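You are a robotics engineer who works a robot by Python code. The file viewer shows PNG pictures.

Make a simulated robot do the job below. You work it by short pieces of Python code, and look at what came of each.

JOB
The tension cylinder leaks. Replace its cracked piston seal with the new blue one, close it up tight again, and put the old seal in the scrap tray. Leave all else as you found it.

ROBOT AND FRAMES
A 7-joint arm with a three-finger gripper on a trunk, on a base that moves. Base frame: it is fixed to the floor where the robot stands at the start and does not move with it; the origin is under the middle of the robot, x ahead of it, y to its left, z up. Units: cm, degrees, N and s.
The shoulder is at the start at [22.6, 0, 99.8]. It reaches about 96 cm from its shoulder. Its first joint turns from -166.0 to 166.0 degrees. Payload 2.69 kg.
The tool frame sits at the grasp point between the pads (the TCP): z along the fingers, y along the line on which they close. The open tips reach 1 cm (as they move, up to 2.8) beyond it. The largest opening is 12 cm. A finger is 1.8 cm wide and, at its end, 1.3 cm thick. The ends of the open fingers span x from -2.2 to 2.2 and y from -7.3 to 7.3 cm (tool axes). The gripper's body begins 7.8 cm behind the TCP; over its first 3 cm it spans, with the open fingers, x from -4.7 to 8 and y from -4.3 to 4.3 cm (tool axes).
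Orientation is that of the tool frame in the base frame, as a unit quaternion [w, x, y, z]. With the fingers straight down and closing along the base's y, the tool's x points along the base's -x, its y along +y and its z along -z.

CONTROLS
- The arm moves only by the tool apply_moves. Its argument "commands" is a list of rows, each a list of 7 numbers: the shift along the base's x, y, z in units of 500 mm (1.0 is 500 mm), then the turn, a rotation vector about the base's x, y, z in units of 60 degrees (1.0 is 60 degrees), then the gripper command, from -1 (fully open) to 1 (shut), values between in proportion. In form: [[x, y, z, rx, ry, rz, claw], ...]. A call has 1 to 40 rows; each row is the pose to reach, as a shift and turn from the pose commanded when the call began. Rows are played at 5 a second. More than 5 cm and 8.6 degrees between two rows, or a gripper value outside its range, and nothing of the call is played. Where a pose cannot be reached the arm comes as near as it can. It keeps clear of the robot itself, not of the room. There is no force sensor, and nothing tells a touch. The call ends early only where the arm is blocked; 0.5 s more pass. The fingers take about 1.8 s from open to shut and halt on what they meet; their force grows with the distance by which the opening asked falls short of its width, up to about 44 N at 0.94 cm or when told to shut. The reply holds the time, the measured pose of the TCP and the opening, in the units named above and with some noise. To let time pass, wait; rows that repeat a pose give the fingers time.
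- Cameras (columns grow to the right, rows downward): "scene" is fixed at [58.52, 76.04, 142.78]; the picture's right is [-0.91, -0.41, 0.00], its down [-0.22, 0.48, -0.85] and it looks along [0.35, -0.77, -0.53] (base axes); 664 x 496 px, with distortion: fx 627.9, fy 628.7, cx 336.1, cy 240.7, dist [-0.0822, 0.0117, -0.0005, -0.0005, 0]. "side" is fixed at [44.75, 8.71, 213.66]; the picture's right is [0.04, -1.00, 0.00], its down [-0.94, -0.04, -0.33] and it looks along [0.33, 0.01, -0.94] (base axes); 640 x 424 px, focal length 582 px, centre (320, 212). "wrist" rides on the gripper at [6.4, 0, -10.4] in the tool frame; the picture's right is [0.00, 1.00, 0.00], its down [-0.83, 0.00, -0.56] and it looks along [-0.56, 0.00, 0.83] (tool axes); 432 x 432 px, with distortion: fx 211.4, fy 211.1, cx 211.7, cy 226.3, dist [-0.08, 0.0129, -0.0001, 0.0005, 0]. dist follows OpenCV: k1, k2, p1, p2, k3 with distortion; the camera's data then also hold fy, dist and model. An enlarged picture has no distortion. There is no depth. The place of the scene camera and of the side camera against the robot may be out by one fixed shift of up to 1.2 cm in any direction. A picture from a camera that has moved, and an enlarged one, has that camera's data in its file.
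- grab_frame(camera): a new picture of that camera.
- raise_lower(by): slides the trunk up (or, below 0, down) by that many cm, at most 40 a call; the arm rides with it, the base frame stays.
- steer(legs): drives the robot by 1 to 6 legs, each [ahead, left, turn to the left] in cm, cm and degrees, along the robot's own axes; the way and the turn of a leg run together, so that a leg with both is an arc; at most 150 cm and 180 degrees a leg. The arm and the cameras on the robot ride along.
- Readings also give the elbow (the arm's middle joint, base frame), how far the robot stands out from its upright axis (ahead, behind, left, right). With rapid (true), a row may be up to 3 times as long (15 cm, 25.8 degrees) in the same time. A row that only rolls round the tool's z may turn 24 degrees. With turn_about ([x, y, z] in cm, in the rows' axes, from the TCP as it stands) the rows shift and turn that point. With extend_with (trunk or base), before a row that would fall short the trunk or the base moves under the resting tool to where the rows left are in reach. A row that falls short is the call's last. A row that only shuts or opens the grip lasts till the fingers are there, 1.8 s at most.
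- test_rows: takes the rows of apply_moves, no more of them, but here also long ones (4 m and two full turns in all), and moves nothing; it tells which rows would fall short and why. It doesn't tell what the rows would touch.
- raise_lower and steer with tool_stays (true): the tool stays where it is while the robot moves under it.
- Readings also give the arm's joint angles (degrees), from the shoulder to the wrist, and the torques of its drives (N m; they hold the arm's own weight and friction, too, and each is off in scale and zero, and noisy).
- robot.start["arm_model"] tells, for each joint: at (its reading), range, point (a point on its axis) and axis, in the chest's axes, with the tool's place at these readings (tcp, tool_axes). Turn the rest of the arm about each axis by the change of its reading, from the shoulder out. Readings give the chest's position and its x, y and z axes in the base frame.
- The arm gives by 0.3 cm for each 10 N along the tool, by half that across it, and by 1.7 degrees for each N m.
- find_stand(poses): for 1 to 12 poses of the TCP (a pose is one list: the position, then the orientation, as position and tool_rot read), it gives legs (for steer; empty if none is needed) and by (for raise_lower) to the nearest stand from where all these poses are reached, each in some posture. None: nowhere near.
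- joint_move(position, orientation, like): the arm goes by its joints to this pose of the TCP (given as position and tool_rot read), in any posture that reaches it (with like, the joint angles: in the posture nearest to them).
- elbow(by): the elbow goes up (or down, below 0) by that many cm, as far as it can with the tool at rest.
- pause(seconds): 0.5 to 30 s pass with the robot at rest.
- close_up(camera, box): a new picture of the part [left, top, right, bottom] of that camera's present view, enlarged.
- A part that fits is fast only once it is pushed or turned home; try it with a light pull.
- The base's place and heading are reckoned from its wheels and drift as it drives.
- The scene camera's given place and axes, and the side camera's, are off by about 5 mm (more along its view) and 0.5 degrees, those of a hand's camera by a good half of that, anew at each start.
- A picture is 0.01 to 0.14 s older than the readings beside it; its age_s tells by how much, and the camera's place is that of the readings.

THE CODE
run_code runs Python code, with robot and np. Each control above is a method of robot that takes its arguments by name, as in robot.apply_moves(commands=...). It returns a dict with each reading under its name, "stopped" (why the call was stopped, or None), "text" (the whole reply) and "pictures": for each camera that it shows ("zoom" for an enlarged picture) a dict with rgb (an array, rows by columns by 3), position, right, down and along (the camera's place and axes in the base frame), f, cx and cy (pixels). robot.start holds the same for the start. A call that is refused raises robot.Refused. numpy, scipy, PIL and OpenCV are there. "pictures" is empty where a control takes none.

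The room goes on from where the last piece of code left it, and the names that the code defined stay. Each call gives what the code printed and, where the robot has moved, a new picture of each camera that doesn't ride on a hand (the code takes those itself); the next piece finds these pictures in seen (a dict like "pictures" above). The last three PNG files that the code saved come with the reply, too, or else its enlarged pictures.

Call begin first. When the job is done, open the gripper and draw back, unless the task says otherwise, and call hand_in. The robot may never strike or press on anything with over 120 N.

Request:
begin()

```text
The code runs in /workdir/runs/start0.
t: 0.0
position: [53.9, -19.77, 109.99]
tool_rot: [0.0, 0.001, 1.0, 0.0]
opening: 12.0
joint angles: [-27.2, 114.2, 54.0, 103.5, 54.6, 115.2, 87.6]
joint torques: [-0.25, 13.9, -7.78, -3.43, 0.1, 0.39, 0.47]
elbow: [52.42, 12.34, 116.46]
trunk travel left (down, up): [-57.5, 3.8]
robot x, y, heading: [0.08, 0.05, 0.0]
stands out: [61.0, 30.6, 30.6, 30.6]
chest position: [12.61, 0.01, 99.74]
chest axes: [[1.0, 0.0, 0.0], [0.0, 1.0, 0.0], [0.0, 0.0, 1.0]]
at 0 s; pictures: scene, side
```

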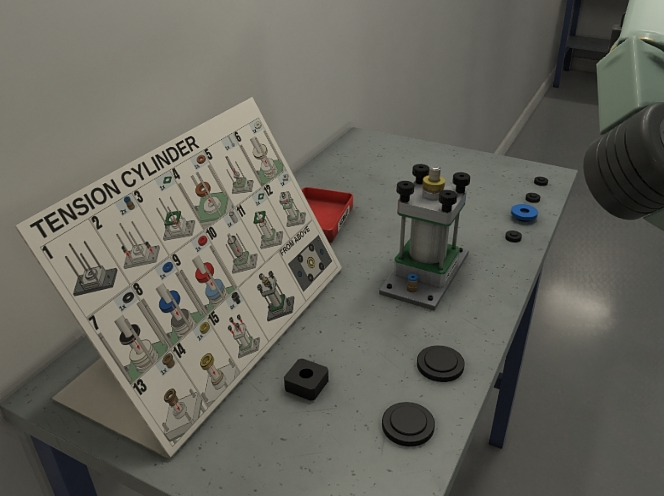

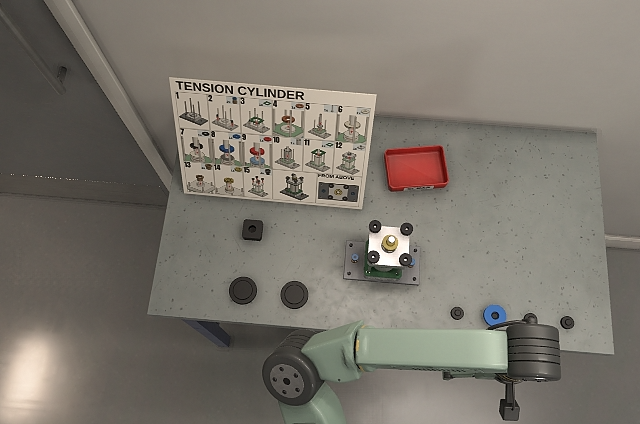

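```python
from PIL import Image
import cv2, json
def sv(p,name):
    Image.fromarray(p['rgb']).save(name)
print(robot.start.keys())
print(robot.start['arm_model'])
r=robot.close_up(camera='side',box=[165,70,385,215]); print(r['text']); sv(r['pictures']['zoom'],'a.png')
r=robot.close_up(camera='scene',box=[10,90,350,460]); sv(r['pictures']['zoom'],'b.png')
r=robot.close_up(camera='scene',box=[360,150,500,320]); sv(r['pictures']['zoom'],'c.png')
print({k:(v if k!='rgb' else v.shape) for k,v in r['pictures']['zoom'].items()})
```

```text
dict_keys(['stopped', 'text', 't', 'position', 'tool_rot', 'opening', 'joint angles', 'joint torques', 'elbow', 'trunk travel left (down, up)', 'robot x, y, heading', 'stands out', 'chest position', 'chest axes', 'pictures', 'arm_model'])
{'at': [-27.21, 114.24, 54.0, 103.46, 54.59, 115.16, 87.63], 'range': [[-164.0, 164.0], [-66.0, 124.0], [-147.0, 147.0], [2.0, 147.0], [-164.0, 164.0], [-115.0, 115.0], [-172.0, 172.0]], 'point': [[10.0, 0.0, 10.0], [10.0, 0.0, 0.0], [18.76, 4.5, 4.43], [39.74, 12.08, 16.67], [42.22, 2.41, 23.42], [41.29, -19.72, 33.84], [41.29, -19.72, 26.84]], 'axis': [[0.0, 0.0, -1.0], [0.4572, -0.8894, 0.0], [0.811, 0.4169, 0.4105], [0.5641, -0.3709, -0.7377], [-0.0378, -0.9041, 0.4256], [0.9991, -0.0419, -0.0003], [-0.0003, -0.0004, -1.0]], 'slides': [False, False, False, False, False, False, False], 'tcp': [41.28, -19.73, 10.3], 'tool_axes': [[-1.0, 0.0006, 0.0003], [0.0006, 1.0, -0.0004], [-0.0003, -0.0004, -1.0]]}
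2.91 times; it has an f, cx and cy of its own
{'position': array([ 58.52,  76.04, 142.78]), 'right': array([-0.9127, -0.4086,  0.    ]), 'down': array([-0.2167,  0.4841, -0.8478]), 'along': array([ 0.3464, -0.7738, -0.5303]), 'f': 1828.0, 'cx': 56.7, 'cy': 265.6, 'age_s': 0.046, 'rgb': (498, 664, 3)}
at 0 s; pictures: a.png, b.png, c.png
```

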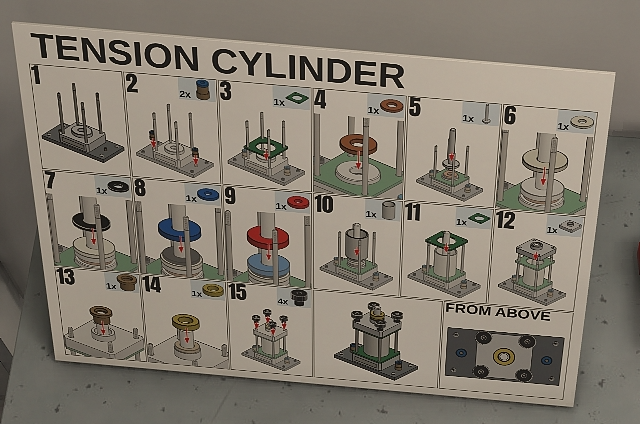

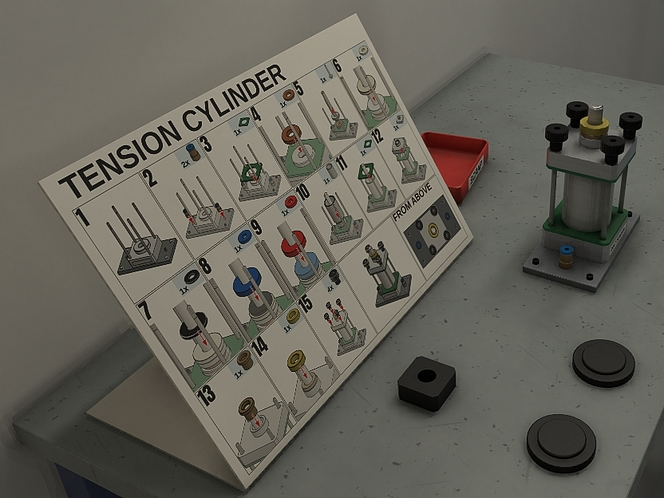

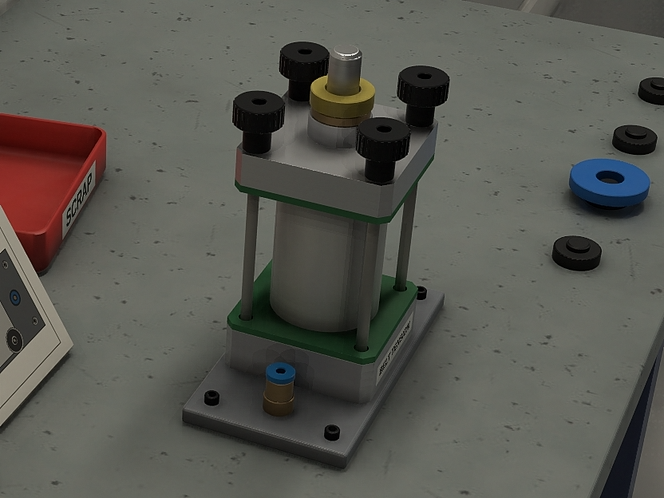

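```python
for n,b in zip('abc',[[170,88,280,160],[265,92,380,168],[175,140,285,205]]):
    r=robot.close_up(camera='side',box=b); 
    Image.fromarray(r['pictures']['zoom']['rgb']).resize((1280,848),Image.LANCZOS).save(n+'.png')
```

```text
at 0 s; pictures: a.png, b.png, c.png
```

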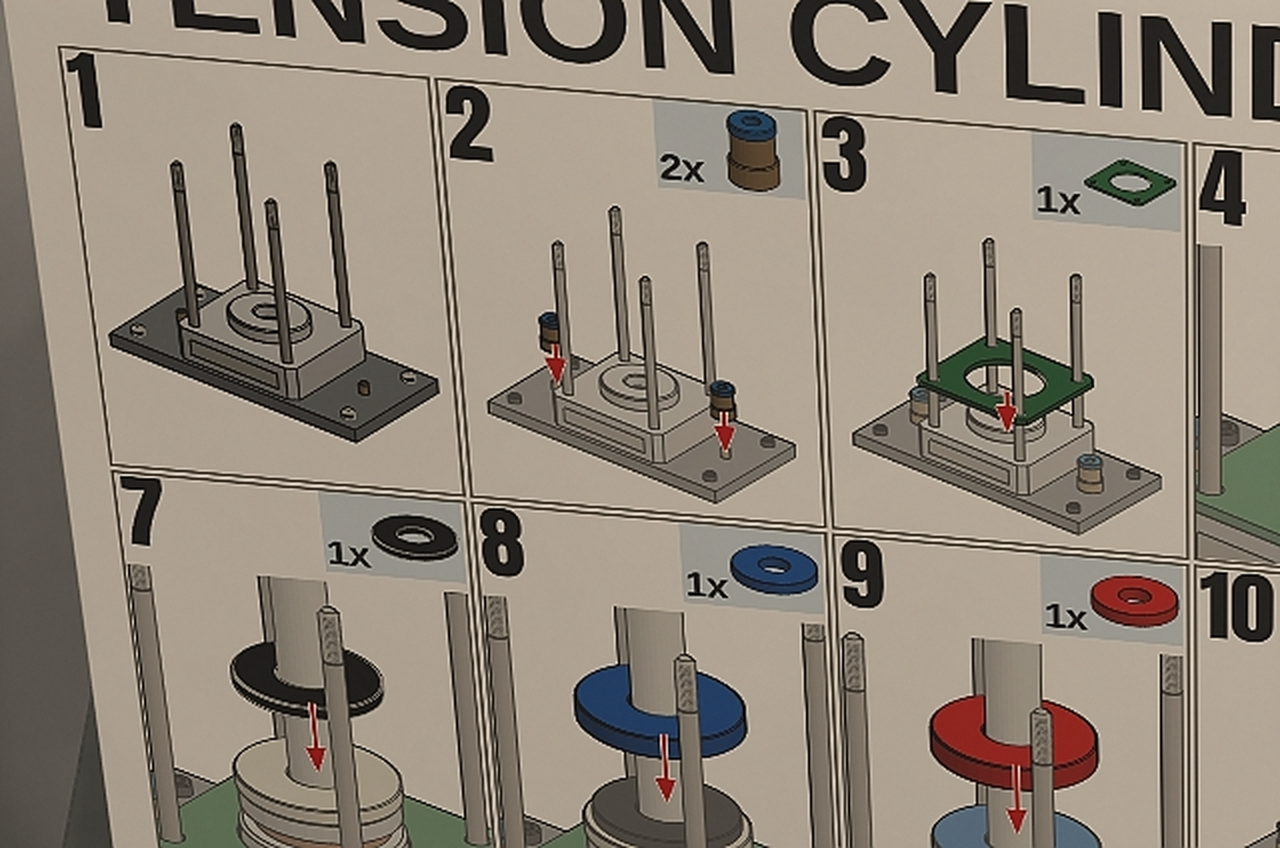

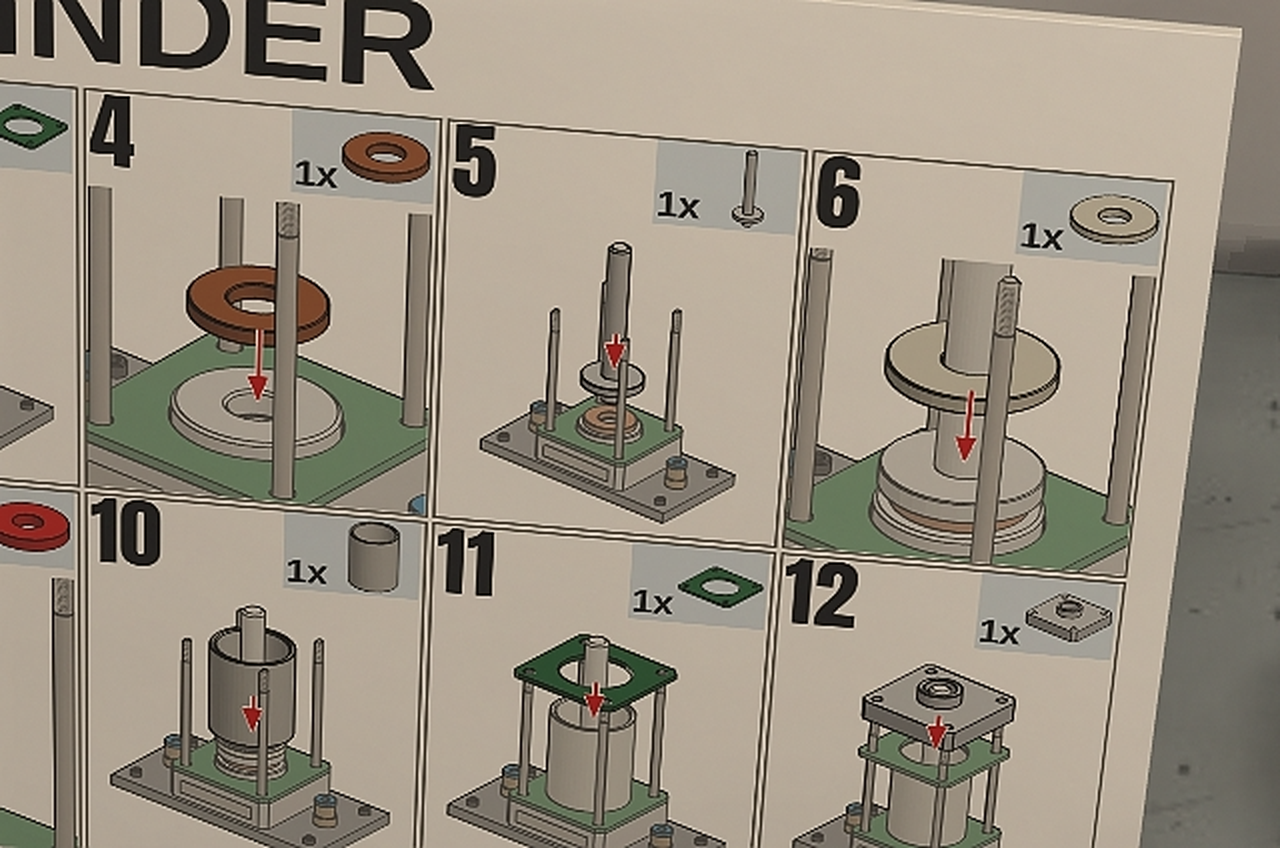

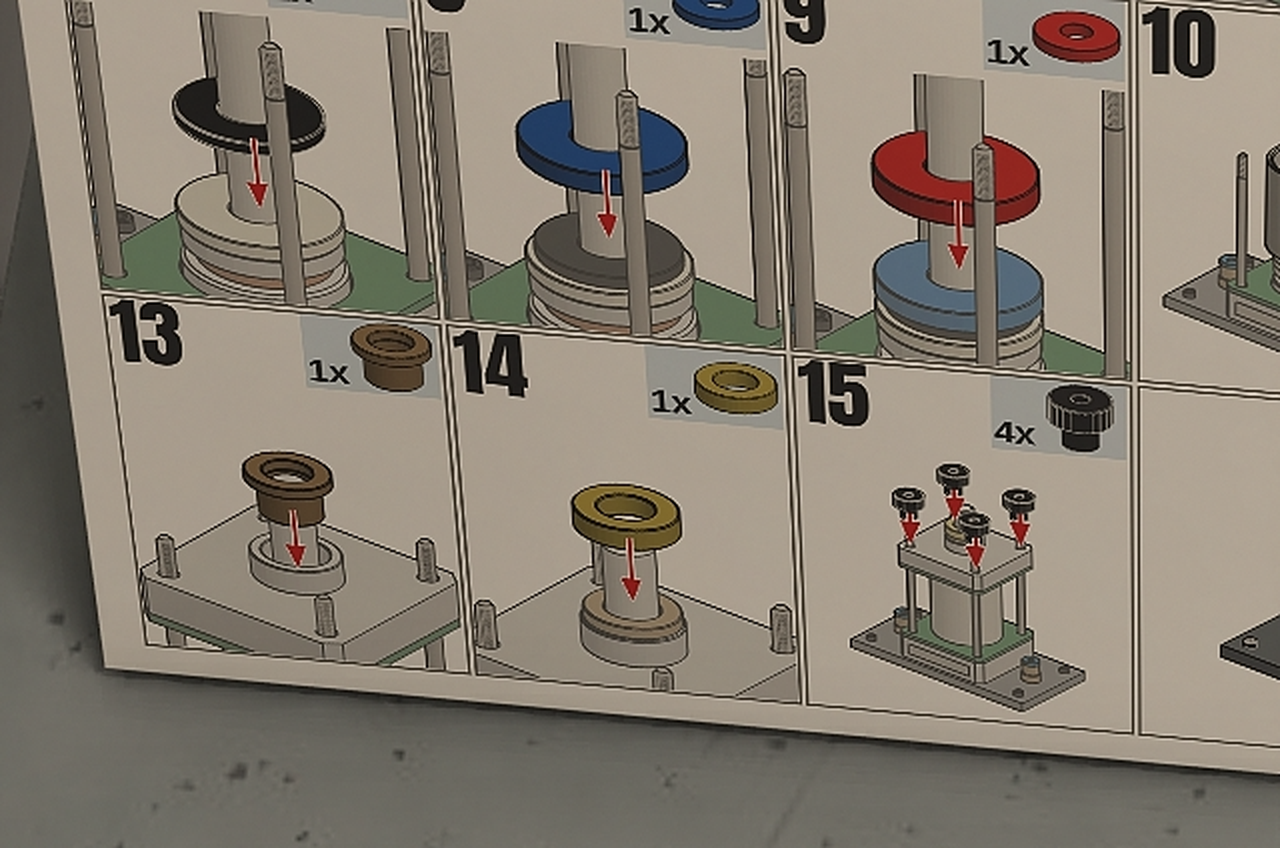

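```python
for n,b in zip('abc',[[268,140,378,213],[330,205,440,295],[430,280,590,350]]):
    r=robot.close_up(camera='side',box=b); 
    Image.fromarray(r['pictures']['zoom']['rgb']).resize((1280,848),Image.LANCZOS).save(n+'.png')
```

```text
at 0 s; pictures: a.png, b.png, c.png
```

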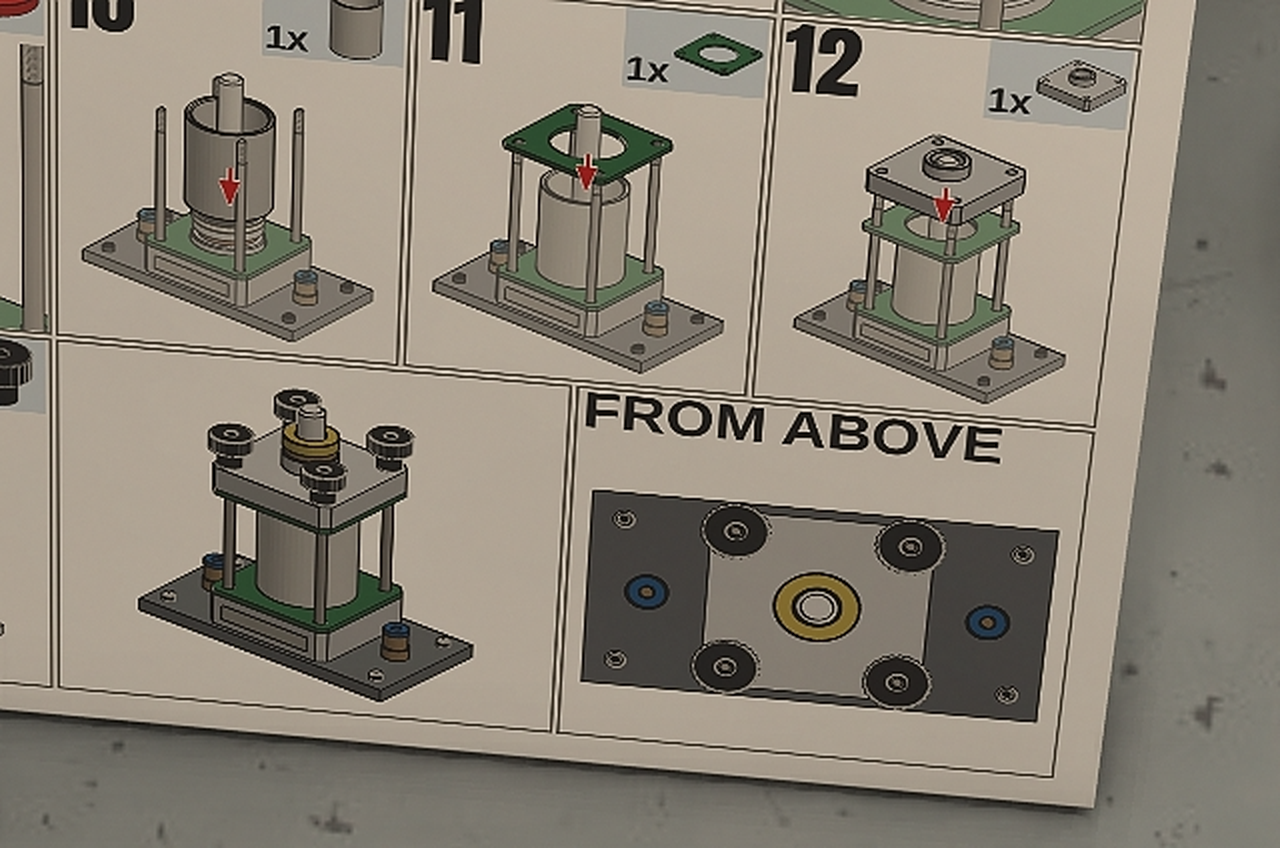

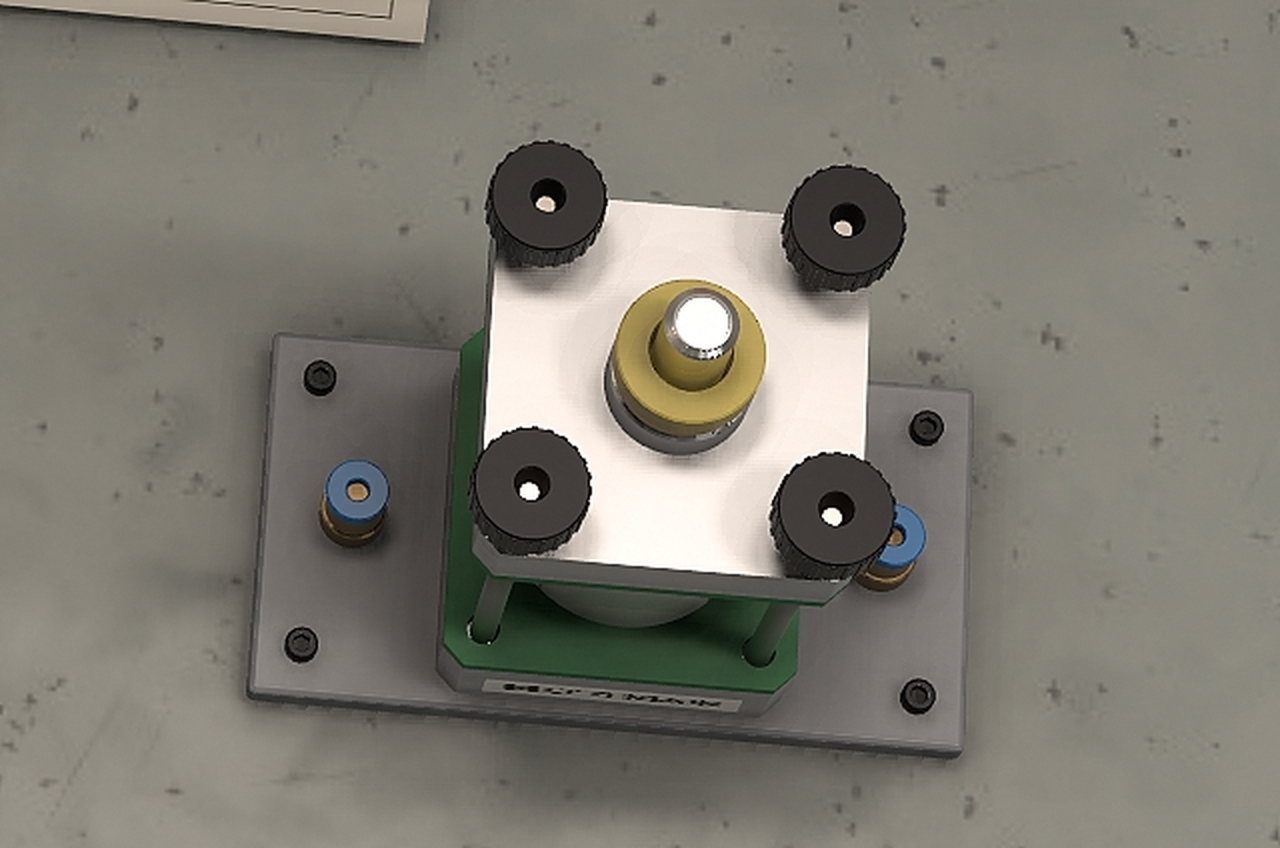

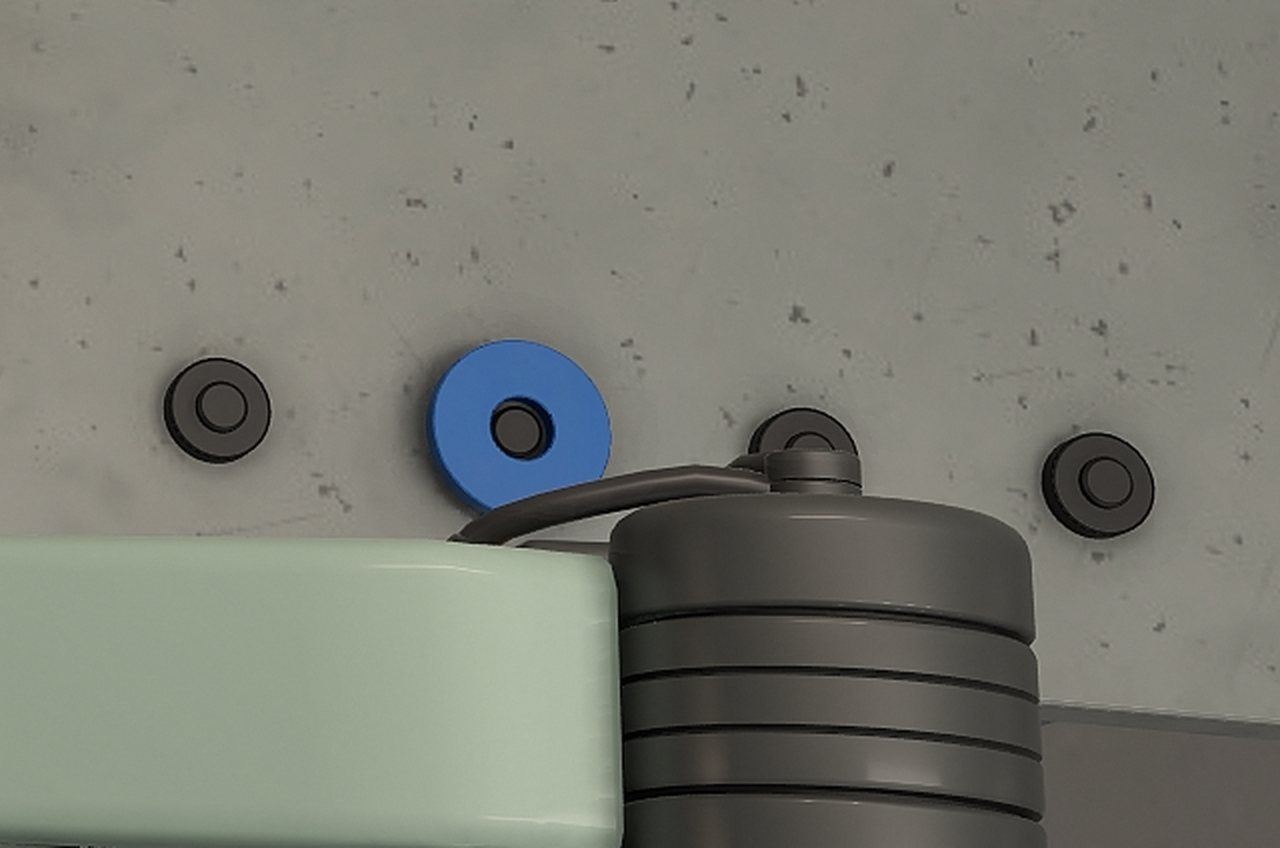

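```python
import time
r=robot.close_up(camera='scene',box=[270,335,480,455]); sv(r['pictures']['zoom'],'a.png')
r=robot.close_up(camera='scene',box=[470,165,580,250]); sv(r['pictures']['zoom'],'b.png')
r=robot.grab_frame(camera='wrist'); sv(r['pictures']['wrist'],'c.png')
print({k:(v if k!='rgb' else v.shape) for k,v in r['pictures']['wrist'].items()})
for c in ['scene','side']:
    print({k:(v if k!='rgb' else v.shape) for k,v in robot.start['pictures'][c].items()})
print(r)
```

```text
{'position': array([ 47.47, -19.77, 120.45]), 'right': array([-4.e-03,  1.e+00, -2.e-04]), 'down': array([0.832 , 0.0034, 0.5548]), 'along': array([ 0.5548,  0.0019, -0.832 ]), 'f': 211.4, 'cx': 211.7, 'cy': 226.3, 'fy': 211.1, 'dist': array([-0.08  ,  0.0129, -0.0001,  0.0005,  0.    ]), 'model': 'radial', 'age_s': 0.049, 'rgb': (432, 432, 3)}
{'position': array([ 58.52,  76.04, 142.78]), 'right': array([-0.9127, -0.4086,  0.    ]), 'down': array([-0.2167,  0.4841, -0.8478]), 'along': array([ 0.3464, -0.7738, -0.5303]), 'f': 627.9, 'cx': 336.1, 'cy': 240.7, 'fy': 628.7, 'dist': array([-0.0822,  0.0117, -0.0005, -0.0005,  0.    ]), 'model': 'radial', 'age_s': 0.046, 'rgb': (496, 664, 3)}
{'position': array([ 44.75,   8.71, 213.66]), 'right': array([ 0.0375, -0.9993,  0.    ]), 'down': array([-0.9421, -0.0354, -0.3335]), 'along': array([ 0.3332,  0.0125, -0.9428]), 'f': 582.5, 'cx': 320.0, 'cy': 212.0, 'age_s': 0.039, 'rgb': (424, 640, 3)}
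{'stopped': None, 'text': 'taken', 'taken': '', 'pictures': {'wrist': {'position': array([ 47.47, -19.77, 120.45]), 'right': array([-4.e-03,  1.e+00, -2.e-04]), 'down': array([0.832 , 0.0034, 0.5548]), 'along': array([ 0.5548,  0.0019, -0.832 ]), 'f': 211.4, 'cx': 211.7, 'cy': 226.3, 'fy': 211.1, 'dist': array([-0.08  ,  0.0129, -0.0001,  0.0005,  0.    ]), 'model': 'radial', 'age_s': 0.049, 'rgb': array([[[97, 96, 91],
        [96, 95, 91],
        [95, 95, 91],
        ...,
        [97, 95, 89],
        [97, 96, 90],
        [96, 96, 90]],

       [[98, 97, 92],
        [97, 96, 92],
        [95, 94, 90],
        ...,
        [98, 96, 91],
        [97, 96, 90],
        [95, 96, 89]],

       [[97, 95, 90],
        [96, 95, 90],
        [95, 95, 90],
        ...,
        [98, 96, 91],
        [98, 96, 90],
        [98, 97, 91]],

       ...,

       [[80, 90, 84],
        [80, 90, 83],
        [79, 90, 83],
        ...,
        [58, 70, 60],
        [60, 72, 62],
        [60, 70, 61]],

       [[81, 91, 84],
        [80, 90, 83],
        [81, 91, 83],
        ...,
        [59, 70, 61],
        [59, 71, 61],
        [60, 71, 61]],

       [[80, 92, 82],
        [80, 91, 83],
        [80, 90, 81],
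        ...,
        [59, 71, 62],
        [58, 70, 60],
        [60, 71, 61]]], shape=(432, 432, 3), dtype=uint8)}}}
at 0 s; pictures: a.png, b.png, c.png
```

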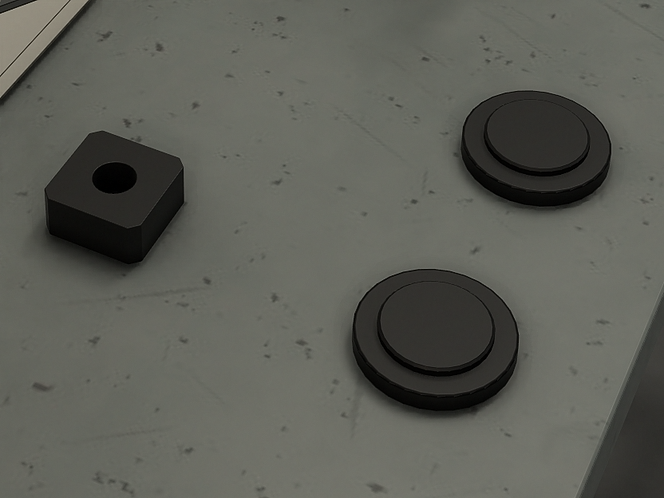

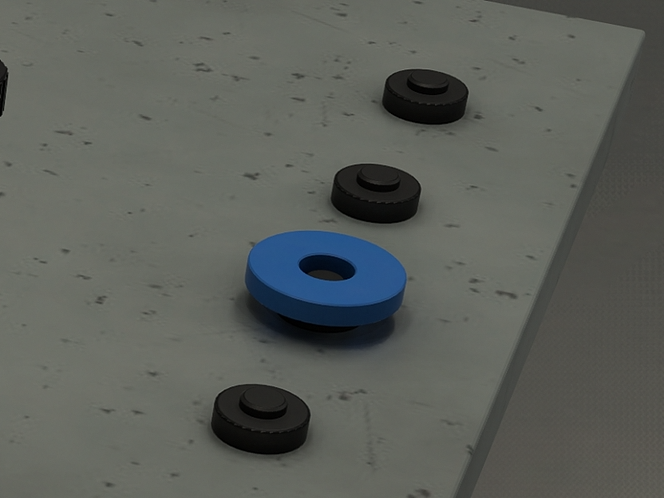

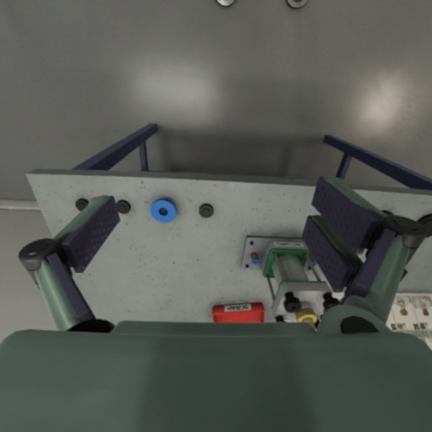

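```python
from scipy.spatial.transform import Rotation as Rot
from scipy.optimize import least_squares
np.set_printoptions(precision=3,suppress=True,linewidth=160)
def camR(p):
    M=np.array([p['right'],p['down'],p['along']],float)
    u,s,vt=np.linalg.svd(M); return u@vt
def proj(p,X):
    X=np.atleast_2d(np.array(X,float)); c=(X-p['position'])@camR(p).T
    x=c[:,0]/c[:,2]; y=c[:,1]/c[:,2]
    if 'dist' in p and p['dist'] is not None:
        k1,k2,p1,p2,k3=p['dist']; r2=x*x+y*y; d=1+k1*r2+k2*r2*r2+k3*r2**3
        x,y=x*d+2*p1*x*y+p2*(r2+2*x*x), y*d+p1*(r2+2*y*y)+2*p2*x*y
    return np.stack([p['f']*x+p['cx'],p.get('fy',p['f'])*y+p['cy']],1)
def ray(p,uv):
    x=(uv[0]-p['cx'])/p['f']; y=(uv[1]-p['cy'])/p.get('fy',p['f'])
    if 'dist' in p and p['dist'] is not None:
        k1,k2,p1,p2,k3=p['dist']; x0,y0=x,y
        for i in range(30):
            r2=x*x+y*y; d=1+k1*r2+k2*r2*r2+k3*r2**3
            x,y=(x0-(2*p1*x*y+p2*(r2+2*x*x)))/d,(y0-(p1*(r2+2*y*y)+2*p2*x*y))/d
    v=camR(p).T@np.array([x,y,1.]); return np.array(p['position'],float),v/np.linalg.norm(v)
def atz(p,uv,z):
    o,v=ray(p,uv); return o+v*(z-o[2])/v[2]
def tri(*obs):
    A=np.zeros((3,3));b=np.zeros(3);R=[]
    for p,uv in obs:
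        o,v=ray(p,uv); M=np.eye(3)-np.outer(v,v); A+=M;b+=M@o;R.append((o,M))
    X=np.linalg.solve(A,b); return X,[round(float(np.linalg.norm(M@(X-o))),3) for o,M in R]
def zoom(cam,box):
    return robot.close_up(camera=cam,box=[int(round(b)) for b in box])['pictures']['zoom']
zs=zoom('scene',[360,150,500,320]); zt=zoom('side',[330,205,440,295])
print({k:(v if k!='rgb' else v.shape) for k,v in zt.items()})
pts={'nutA(+x,+y)':((259,101),(547/2,195/2)),'nutB(+x,-y)':((305,50),(847/2,219/2)),'nutC(-x,+y)':((384,128),(531/2,483/2)),'nutD(-x,-y)':((424,75),(836/2,508/2)),'rod':((346,51),(702/2,322/2)),
'fit':((281,370),(358/2,490/2)),'s1':((212,395),(319/2,376/2)),'s2':((332,430),(301/2,643/2)),'s3':((422,290),(917/2,694/2)),'corner':((346,459),(248/2,692/2))}
for k,(a,b) in pts.items(): print(k,tri((zs,a),(zt,b)))
S=robot.start['pictures']
for k,a,b in [('blue',(524,210),(495,314)),('st1',(513.5,233),(457,313)),('st4',(541,178),(567,322)),('big1',(440,359),(294,294)),('big2',(408,419),(242.5,290)),('blk',(306,373),(252,229))]:
    print(k,tri((S['scene'],a),(S['side'],b)))
```

```text
{'position': array([ 44.75,   8.71, 213.66]), 'right': array([ 0.037, -0.999,  0.   ]), 'down': array([-0.942, -0.035, -0.334]), 'along': array([ 0.333,  0.013, -0.943]), 'f': 2744.1, 'cx': 13.8, 'cy': 33.0, 'age_s': 0.039, 'rgb': (424, 640, 3)}
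nutA(+x,+y) (array([ 81.919,  -0.985, 102.18 ]), [0.26, 0.26])
nutB(+x,-y) (array([ 81.607,  -7.386, 102.216]), [0.258, 0.258])
nutC(-x,+y) (array([ 75.559,  -0.697, 102.195]), [0.278, 0.278])
nutD(-x,-y) (array([ 75.266,  -7.092, 102.184]), [0.283, 0.283])
rod (array([ 78.603,  -4.059, 104.175]), [0.266, 0.266])
fit (array([78.824,  2.248, 89.091]), [0.277, 0.277])
s1 (array([82.13 ,  3.135, 87.138]), [0.266, 0.266])
s2 (array([75.607,  3.416, 87.088]), [0.295, 0.295])
s3 (array([ 74.836, -11.084,  87.151]), [0.223, 0.223])
corner (array([74.498,  4.614, 86.474]), [0.269, 0.269])
blue (array([ 67.599, -28.389,  87.329]), [0.192, 0.192])
st1 (array([ 67.773, -20.294,  86.815]), [0.363, 0.363])
st4 (array([ 66.651, -43.978,  86.927]), [0.32, 0.32])
big1 (array([70.587, 15.397, 86.877]), [0.347, 0.347])
big2 (array([71.066, 26.788, 86.952]), [0.377, 0.377])
blk (array([84.837, 25.681, 87.924]), [0.295, 0.295])
at 0 s; pictures: 014_zoom.png, 015_zoom.png
```

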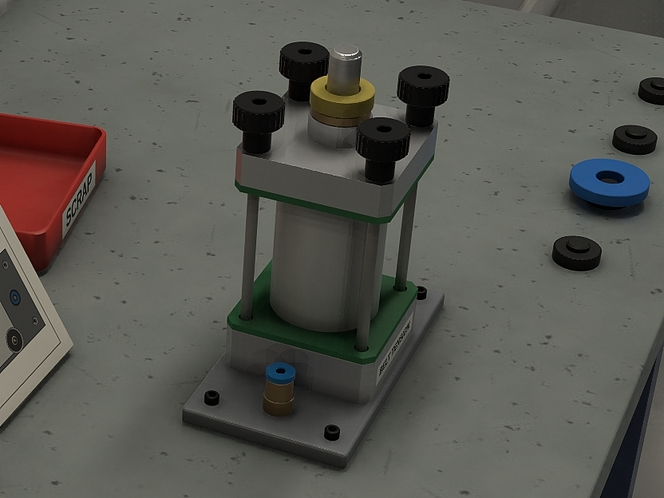

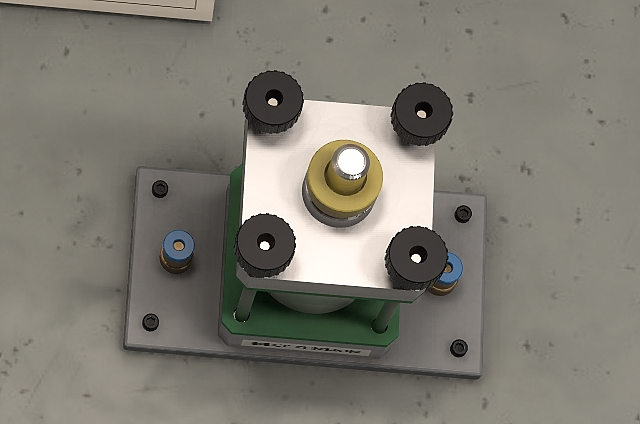

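```python
def q2R(q): return Rot.from_quat([q[1],q[2],q[3],q[0]])
def R2q(R):
    q=R.as_quat(); return [float(q[3]),float(q[0]),float(q[1]),float(q[2])]
RD=q2R([0,0,1,0])
def Ry(yaw,tilt=0,roll=0):
    # yaw about base z; tilt>0 leans the fingers away from the camera side (forward at yaw 0)
    return Rot.from_euler('z',yaw,degrees=True)*Rot.from_euler('y',-tilt,degrees=True)*Rot.from_euler('x',roll,degrees=True)*RD
class St: pass
st=St(); st.p=np.array(robot.start['position']); st.R=q2R(robot.start['tool_rot']); st.g=-1.; st.last=robot.start
def g_of(op): return float(np.clip(1-op/6.,-1,1))
def rows_for(way,step=2.5,astep=6.,p0=None,R0=None):
    # way: list of (p,R,g)
    p0=st.p if p0 is None else p0; R0=st.R if R0 is None else R0
    out=[];pa,Ra=p0,R0
    for p,R,g in way:
        p=np.array(p,float); rv=(R*Ra.inv()).as_rotvec()
        n=max(1,int(np.ceil(max(np.linalg.norm(p-pa)/step,np.degrees(np.linalg.norm(rv))/astep)-1e-6)))
        for i in range(1,n+1):
            out.append((pa+(p-pa)*i/n,Rot.from_rotvec(rv*i/n)*Ra,g))
        pa,Ra=p,R
    return out
def enc(poses):
    return [[float(v) for v in list((p-st.p)/50)+list(np.degrees((R*st.R.inv()).as_rotvec())/60)+[g]] for p,R,g in poses]
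def show(r=None):
    r=r or st.last
    R=q2R(r['tool_rot']); e=(R*RD.inv()).as_euler('ZYX',degrees=True)
    print('t',r['t'],'p',r['position'],'ypr',e.round(2),'err',(np.array(r['position'])-st.p).round(2),'op',r['opening'],'j',r['joint angles'],'tq',r['joint torques'],'stop',r['stopped'])
r=robot.raise_lower(by=3.8); print(r['text'])
st.p=np.array(r['position']); st.last=r
for z in [108,112,115,118]:
    t=robot.test_rows(commands=enc([(np.array([78.6,-4,z]),Ry(0),-1)])); print(z,t['text'])
for i in range(4):
    r=robot.pause(seconds=0.5); show(r)
```

```text
t: 1.0
position: [53.86, -19.77, 113.92]
tool_rot: [0.0, 0.001, 1.0, 0.0]
opening: 12.0
joint angles: [-27.1, 114.5, 53.8, 103.0, 54.4, 115.4, 87.7]
joint torques: [-0.11, 14.31, -7.43, -3.17, -0.08, 0.39, 0.49]
elbow: [52.14, 11.95, 119.82]
trunk travel left (down, up): [-61.3, 0.0]
robot x, y, heading: [0.08, 0.05, 0.0]
stands out: [61.0, 30.6, 30.6, 30.6]
chest position: [12.6, 0.11, 103.23]
chest axes: [[1.0, 0.0, -0.0002], [0.0, 1.0, 0.0], [0.0002, 0.0, 1.0]]
108 every row is in reach
112 every row is in reach
115 every row is in reach
118 would fall short: row 1 (row 1: joint 2, 6 at its end (1 is at the shoulder); short by 1.3 cm and 0.0 degrees; no clear posture reaches the last pose from here; it does with the base 10.0 cm ahead and 0.0 to the left; it does with the tool turned by [-15.0, 0.0, 0.0] degrees about the base axes; with extend_with the robot looks for a place from which the rows are in reach)
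t 1.5 p [53.85, -19.78, 113.94] ypr [-0.11  0.    0.  ] err [-0.01 -0.01  0.02] op 12.0 j [-27.1, 114.5, 53.8, 103.0, 54.5, 115.4, 87.7] tq [-0.77, 13.6, -6.93, -3.25, 0.04, 0.26, 0.36] stop None
t 2.0 p [53.85, -19.78, 113.93] ypr [-0.11  0.    0.  ] err [-0.01 -0.01  0.01] op 12.0 j [-27.1, 114.5, 53.8, 103.0, 54.5, 115.4, 87.7] tq [0.04, 13.38, -7.44, -3.41, 0.06, 0.2, 0.42] stop None
t 2.5 p [53.85, -19.78, 113.94] ypr [-0.11  0.    0.  ] err [-0.01 -0.01  0.02] op 12.0 j [-27.1, 114.5, 53.8, 103.0, 54.5, 115.4, 87.7] tq [-0.35, 13.88, -6.35, -3.35, 0.05, 0.26, 0.48] stop None
t 3.1 p [53.85, -19.78, 113.94] ypr [-0.11  0.    0.  ] err [-0.01 -0.01  0.02] op 12.0 j [-27.1, 114.5, 53.8, 103.0, 54.5, 115.4, 87.7] tq [-0.65, 13.22, -7.12, -3.54, 0.01, 0.33, 0.41] stop None
at 3 s; pictures: scene, side
```

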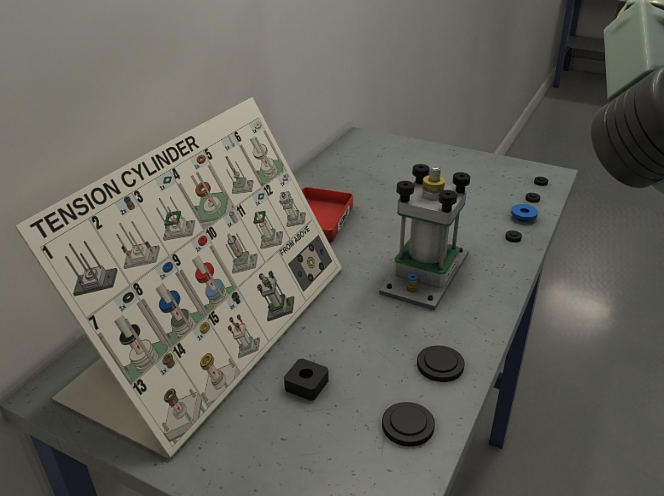

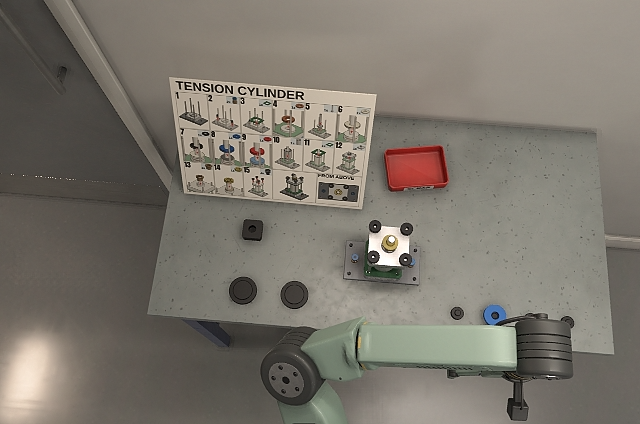

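```python
def play(poses,quiet=False):
    i=0; r=None
    while i<len(poses):
        ch=poses[i:i+40]
        r=robot.apply_moves(commands=enc(ch)); st.last=r
        st.p,st.R,st.g=np.array(ch[-1][0]),ch[-1][1],ch[-1][2]
        if r['stopped'] or 'short' in r['text']:
            print('!!',r['text']); 
            st.p=np.array(r['position']); st.R=q2R(r['tool_rot'])
            raise RuntimeError('stopped')
        i+=40
    if not quiet: show(r)
    return r
def go(p=None,R=None,g=None,op=None,step=2.5,astep=6.,quiet=False,d=None):
    p=st.p if p is None else np.array(p,float)
    if d is not None: p=p+np.array(d,float)
    R=st.R if R is None else (Ry(R) if np.isscalar(R) else R)
    if op is not None: g=g_of(op)
    g=st.g if g is None else g
    return play(rows_for([(p,R,g)],step,astep),quiet)
def wrist():
    p=robot.grab_frame(camera='wrist')['pictures']['wrist']; p['tcp']=np.array(st.last['position']); p['tR']=q2R(st.last['tool_rot']); return p
def up(p,name,s=2,gain=1.):
    im=np.clip(p['rgb']*gain,0,255).astype(np.uint8)
    Image.fromarray(im).resize((int(im.shape[1]*s),int(im.shape[0]*s)),Image.LANCZOS).save(name)
r=go([74,-4,112],0); print(r['text'])
w=wrist(); up(w,'a.png')
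```

```text
t 5.7 p [73.99, -3.82, 111.83] ypr [-0.    0.23 -0.11] err [-0.01  0.18 -0.17] op 12.0 j [-38.5, 113.3, 67.9, 77.3, 69.8, 115.2, 132.2] tq [-0.67, 18.51, -8.42, -1.32, 0.23, 0.23, 0.37] stop None
t: 5.7
position: [73.99, -3.82, 111.83]
tool_rot: [-0.002, 0.0, 1.0, -0.001]
opening: 12.0
joint angles: [-38.5, 113.3, 67.9, 77.3, 69.8, 115.2, 132.2]
joint torques: [-0.67, 18.51, -8.42, -1.32, 0.23, 0.23, 0.37]
elbow: [49.83, 17.54, 119.12]
joints allow a turn about the tool's z of: [40.0, -310.0]
trunk travel left (down, up): [-61.3, 0.0]
robot x, y, heading: [0.08, 0.05, 0.0]
stands out: [79.2, 30.6, 30.6, 30.6]
chest position: [12.56, 0.05, 103.6]
chest axes: [[1.0, 0.0, 0.0002], [0.0, 1.0, 0.0], [-0.0002, 0.0, 1.0]]
at 6 s; pictures: scene, side, a.png
```

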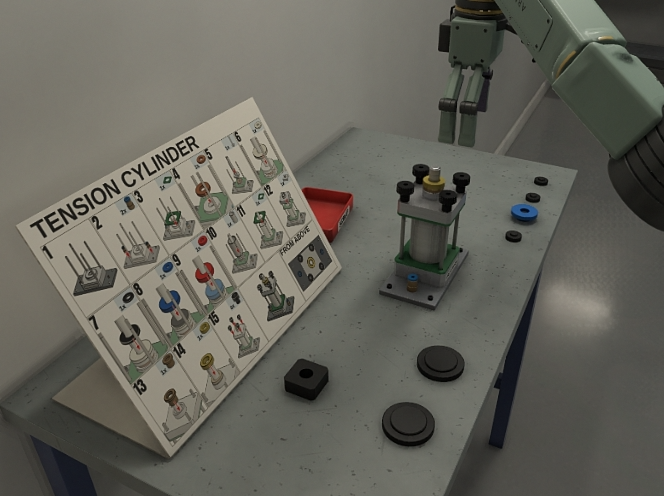

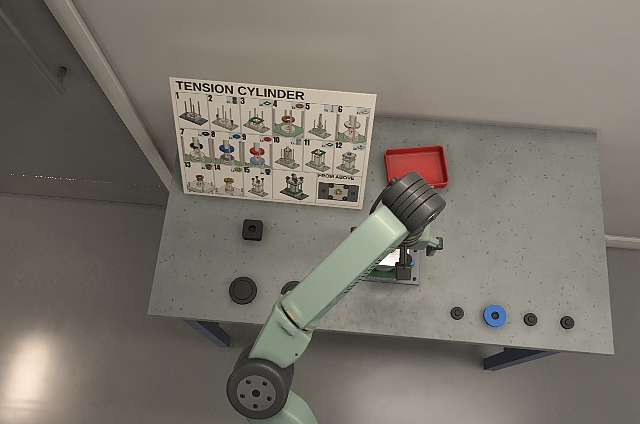

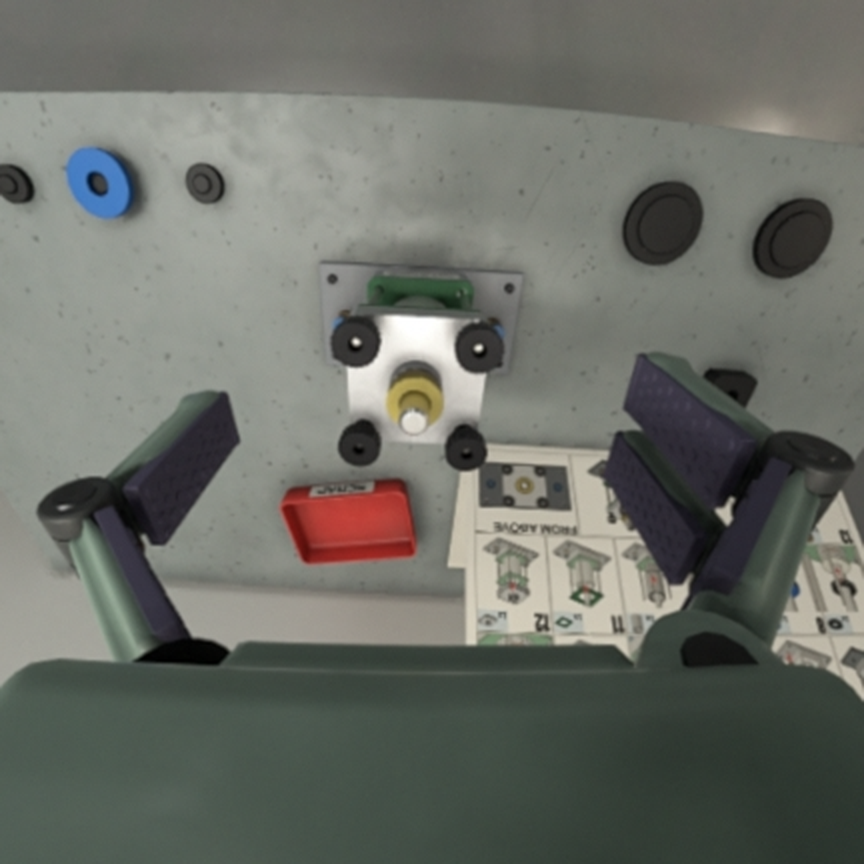

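```python
r=robot.elbow(by=4); st.last=r; show(r); print(r['elbow'])
go([72,-4,111],110)
def zat(cam,X,half):
    p=S[cam] if cam!='wrist' else wrist()
    c=proj(p,X)[0]; dist=np.linalg.norm(np.array(X)-p['position']); h=half*p['f']/dist
    H,W=p['rgb'].shape[:2]
    z=zoom(cam,[max(0,c[0]-h*W/H),max(0,c[1]-h),min(W,c[0]+h*W/H),min(H,c[1]+h)])
    z['tcp']=np.array(st.last['position']); z['tR']=q2R(st.last['tool_rot']); z['cam']=cam; z['op']=st.last['opening']
    return z
G={}
for op in [12,8,5.5,2.5,0]:
    go(op=op); G[op]=(zat('scene',st.p+[0,0,2],8),zoom('wrist',[20,60,412,380]),st.last)
def tile(ims,name,cols=2,s=1.,gain=1.):
    ims=[i['rgb'] if isinstance(i,dict) else i for i in ims]
    H=max(i.shape[0] for i in ims);W=max(i.shape[1] for i in ims); rows=(len(ims)+cols-1)//cols
    T=np.zeros((H*rows,W*cols,3),np.uint8)
    for k,i in enumerate(ims): T[(k//cols)*H:(k//cols)*H+i.shape[0],(k%cols)*W:(k%cols)*W+i.shape[1]]=np.clip(i*gain,0,255)
    im=Image.fromarray(T)
    if s!=1: im=im.resize((int(T.shape[1]*s),int(T.shape[0]*s)),Image.LANCZOS)
    im.save(name)
tile([G[o][0] for o in [12,5.5,2.5,0]],'a.png',gain=1.5); tile([G[o][1] for o in G],'b.png',3)
```

```text
t 6.4 p [73.99, -3.86, 111.87] ypr [-0.11  0.23  0.11] err [-0.01  0.14 -0.13] op 12.0 j [-40.9, 120.1, 75.7, 77.3, 62.2, 108.8, 135.2] tq [-1.29, 16.8, -8.4, -2.64, -0.02, 0.23, 0.49] stop None
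[47.92, 17.47, 122.53]
t 10.8 p [71.95, -4.0, 110.95] ypr [110.2   0.    0. ] err [-0.05  0.   -0.05] op 12.0 j [-44.3, 119.2, 73.6, 83.7, 61.3, 107.4, 21.7] tq [-0.32, 16.33, -8.09, -3.36, -0.04, 0.3, 0.49] stop None
t 11.1 p [71.98, -3.98, 110.98] ypr [110.2   0.    0. ] err [-0.02  0.02 -0.02] op 12.0 j [-44.2, 119.2, 73.6, 83.5, 61.3, 107.4, 21.8] tq [-0.69, 16.82, -8.22, -2.49, 0.06, 0.27, 0.47] stop None
t 12.1 p [71.99, -3.98, 110.97] ypr [110.2   0.    0. ] err [-0.01  0.02 -0.03] op 8.01 j [-44.2, 119.2, 73.6, 83.5, 61.3, 107.4, 21.8] tq [-0.59, 16.8, -8.44, -2.69, 0.11, 0.23, 0.37] stop None
t 12.9 p [71.99, -3.98, 110.97] ypr [110.2   0.    0. ] err [-0.01  0.02 -0.03] op 5.5 j [-44.2, 119.2, 73.6, 83.5, 61.3, 107.4, 21.8] tq [-0.36, 16.92, -8.08, -2.82, 0.1, 0.28, 0.52] stop None
t 13.7 p [71.99, -3.98, 110.97] ypr [110.2   0.    0. ] err [-0.01  0.02 -0.03] op 2.5 j [-44.2, 119.2, 73.6, 83.5, 61.3, 107.4, 21.8] tq [-0.67, 17.05, -7.78, -2.68, -0.01, 0.29, 0.42] stop None
t 14.5 p [71.99, -3.98, 110.97] ypr [110.2   0.    0. ] err [-0.01  0.02 -0.03] op 0.0 j [-44.2, 119.2, 73.6, 83.5, 61.3, 107.4, 21.8] tq [-0.13, 16.68, -7.91, -2.58, 0.11, 0.25, 0.43] stop None
at 15 s; pictures: scene, side, a.png, b.png
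```

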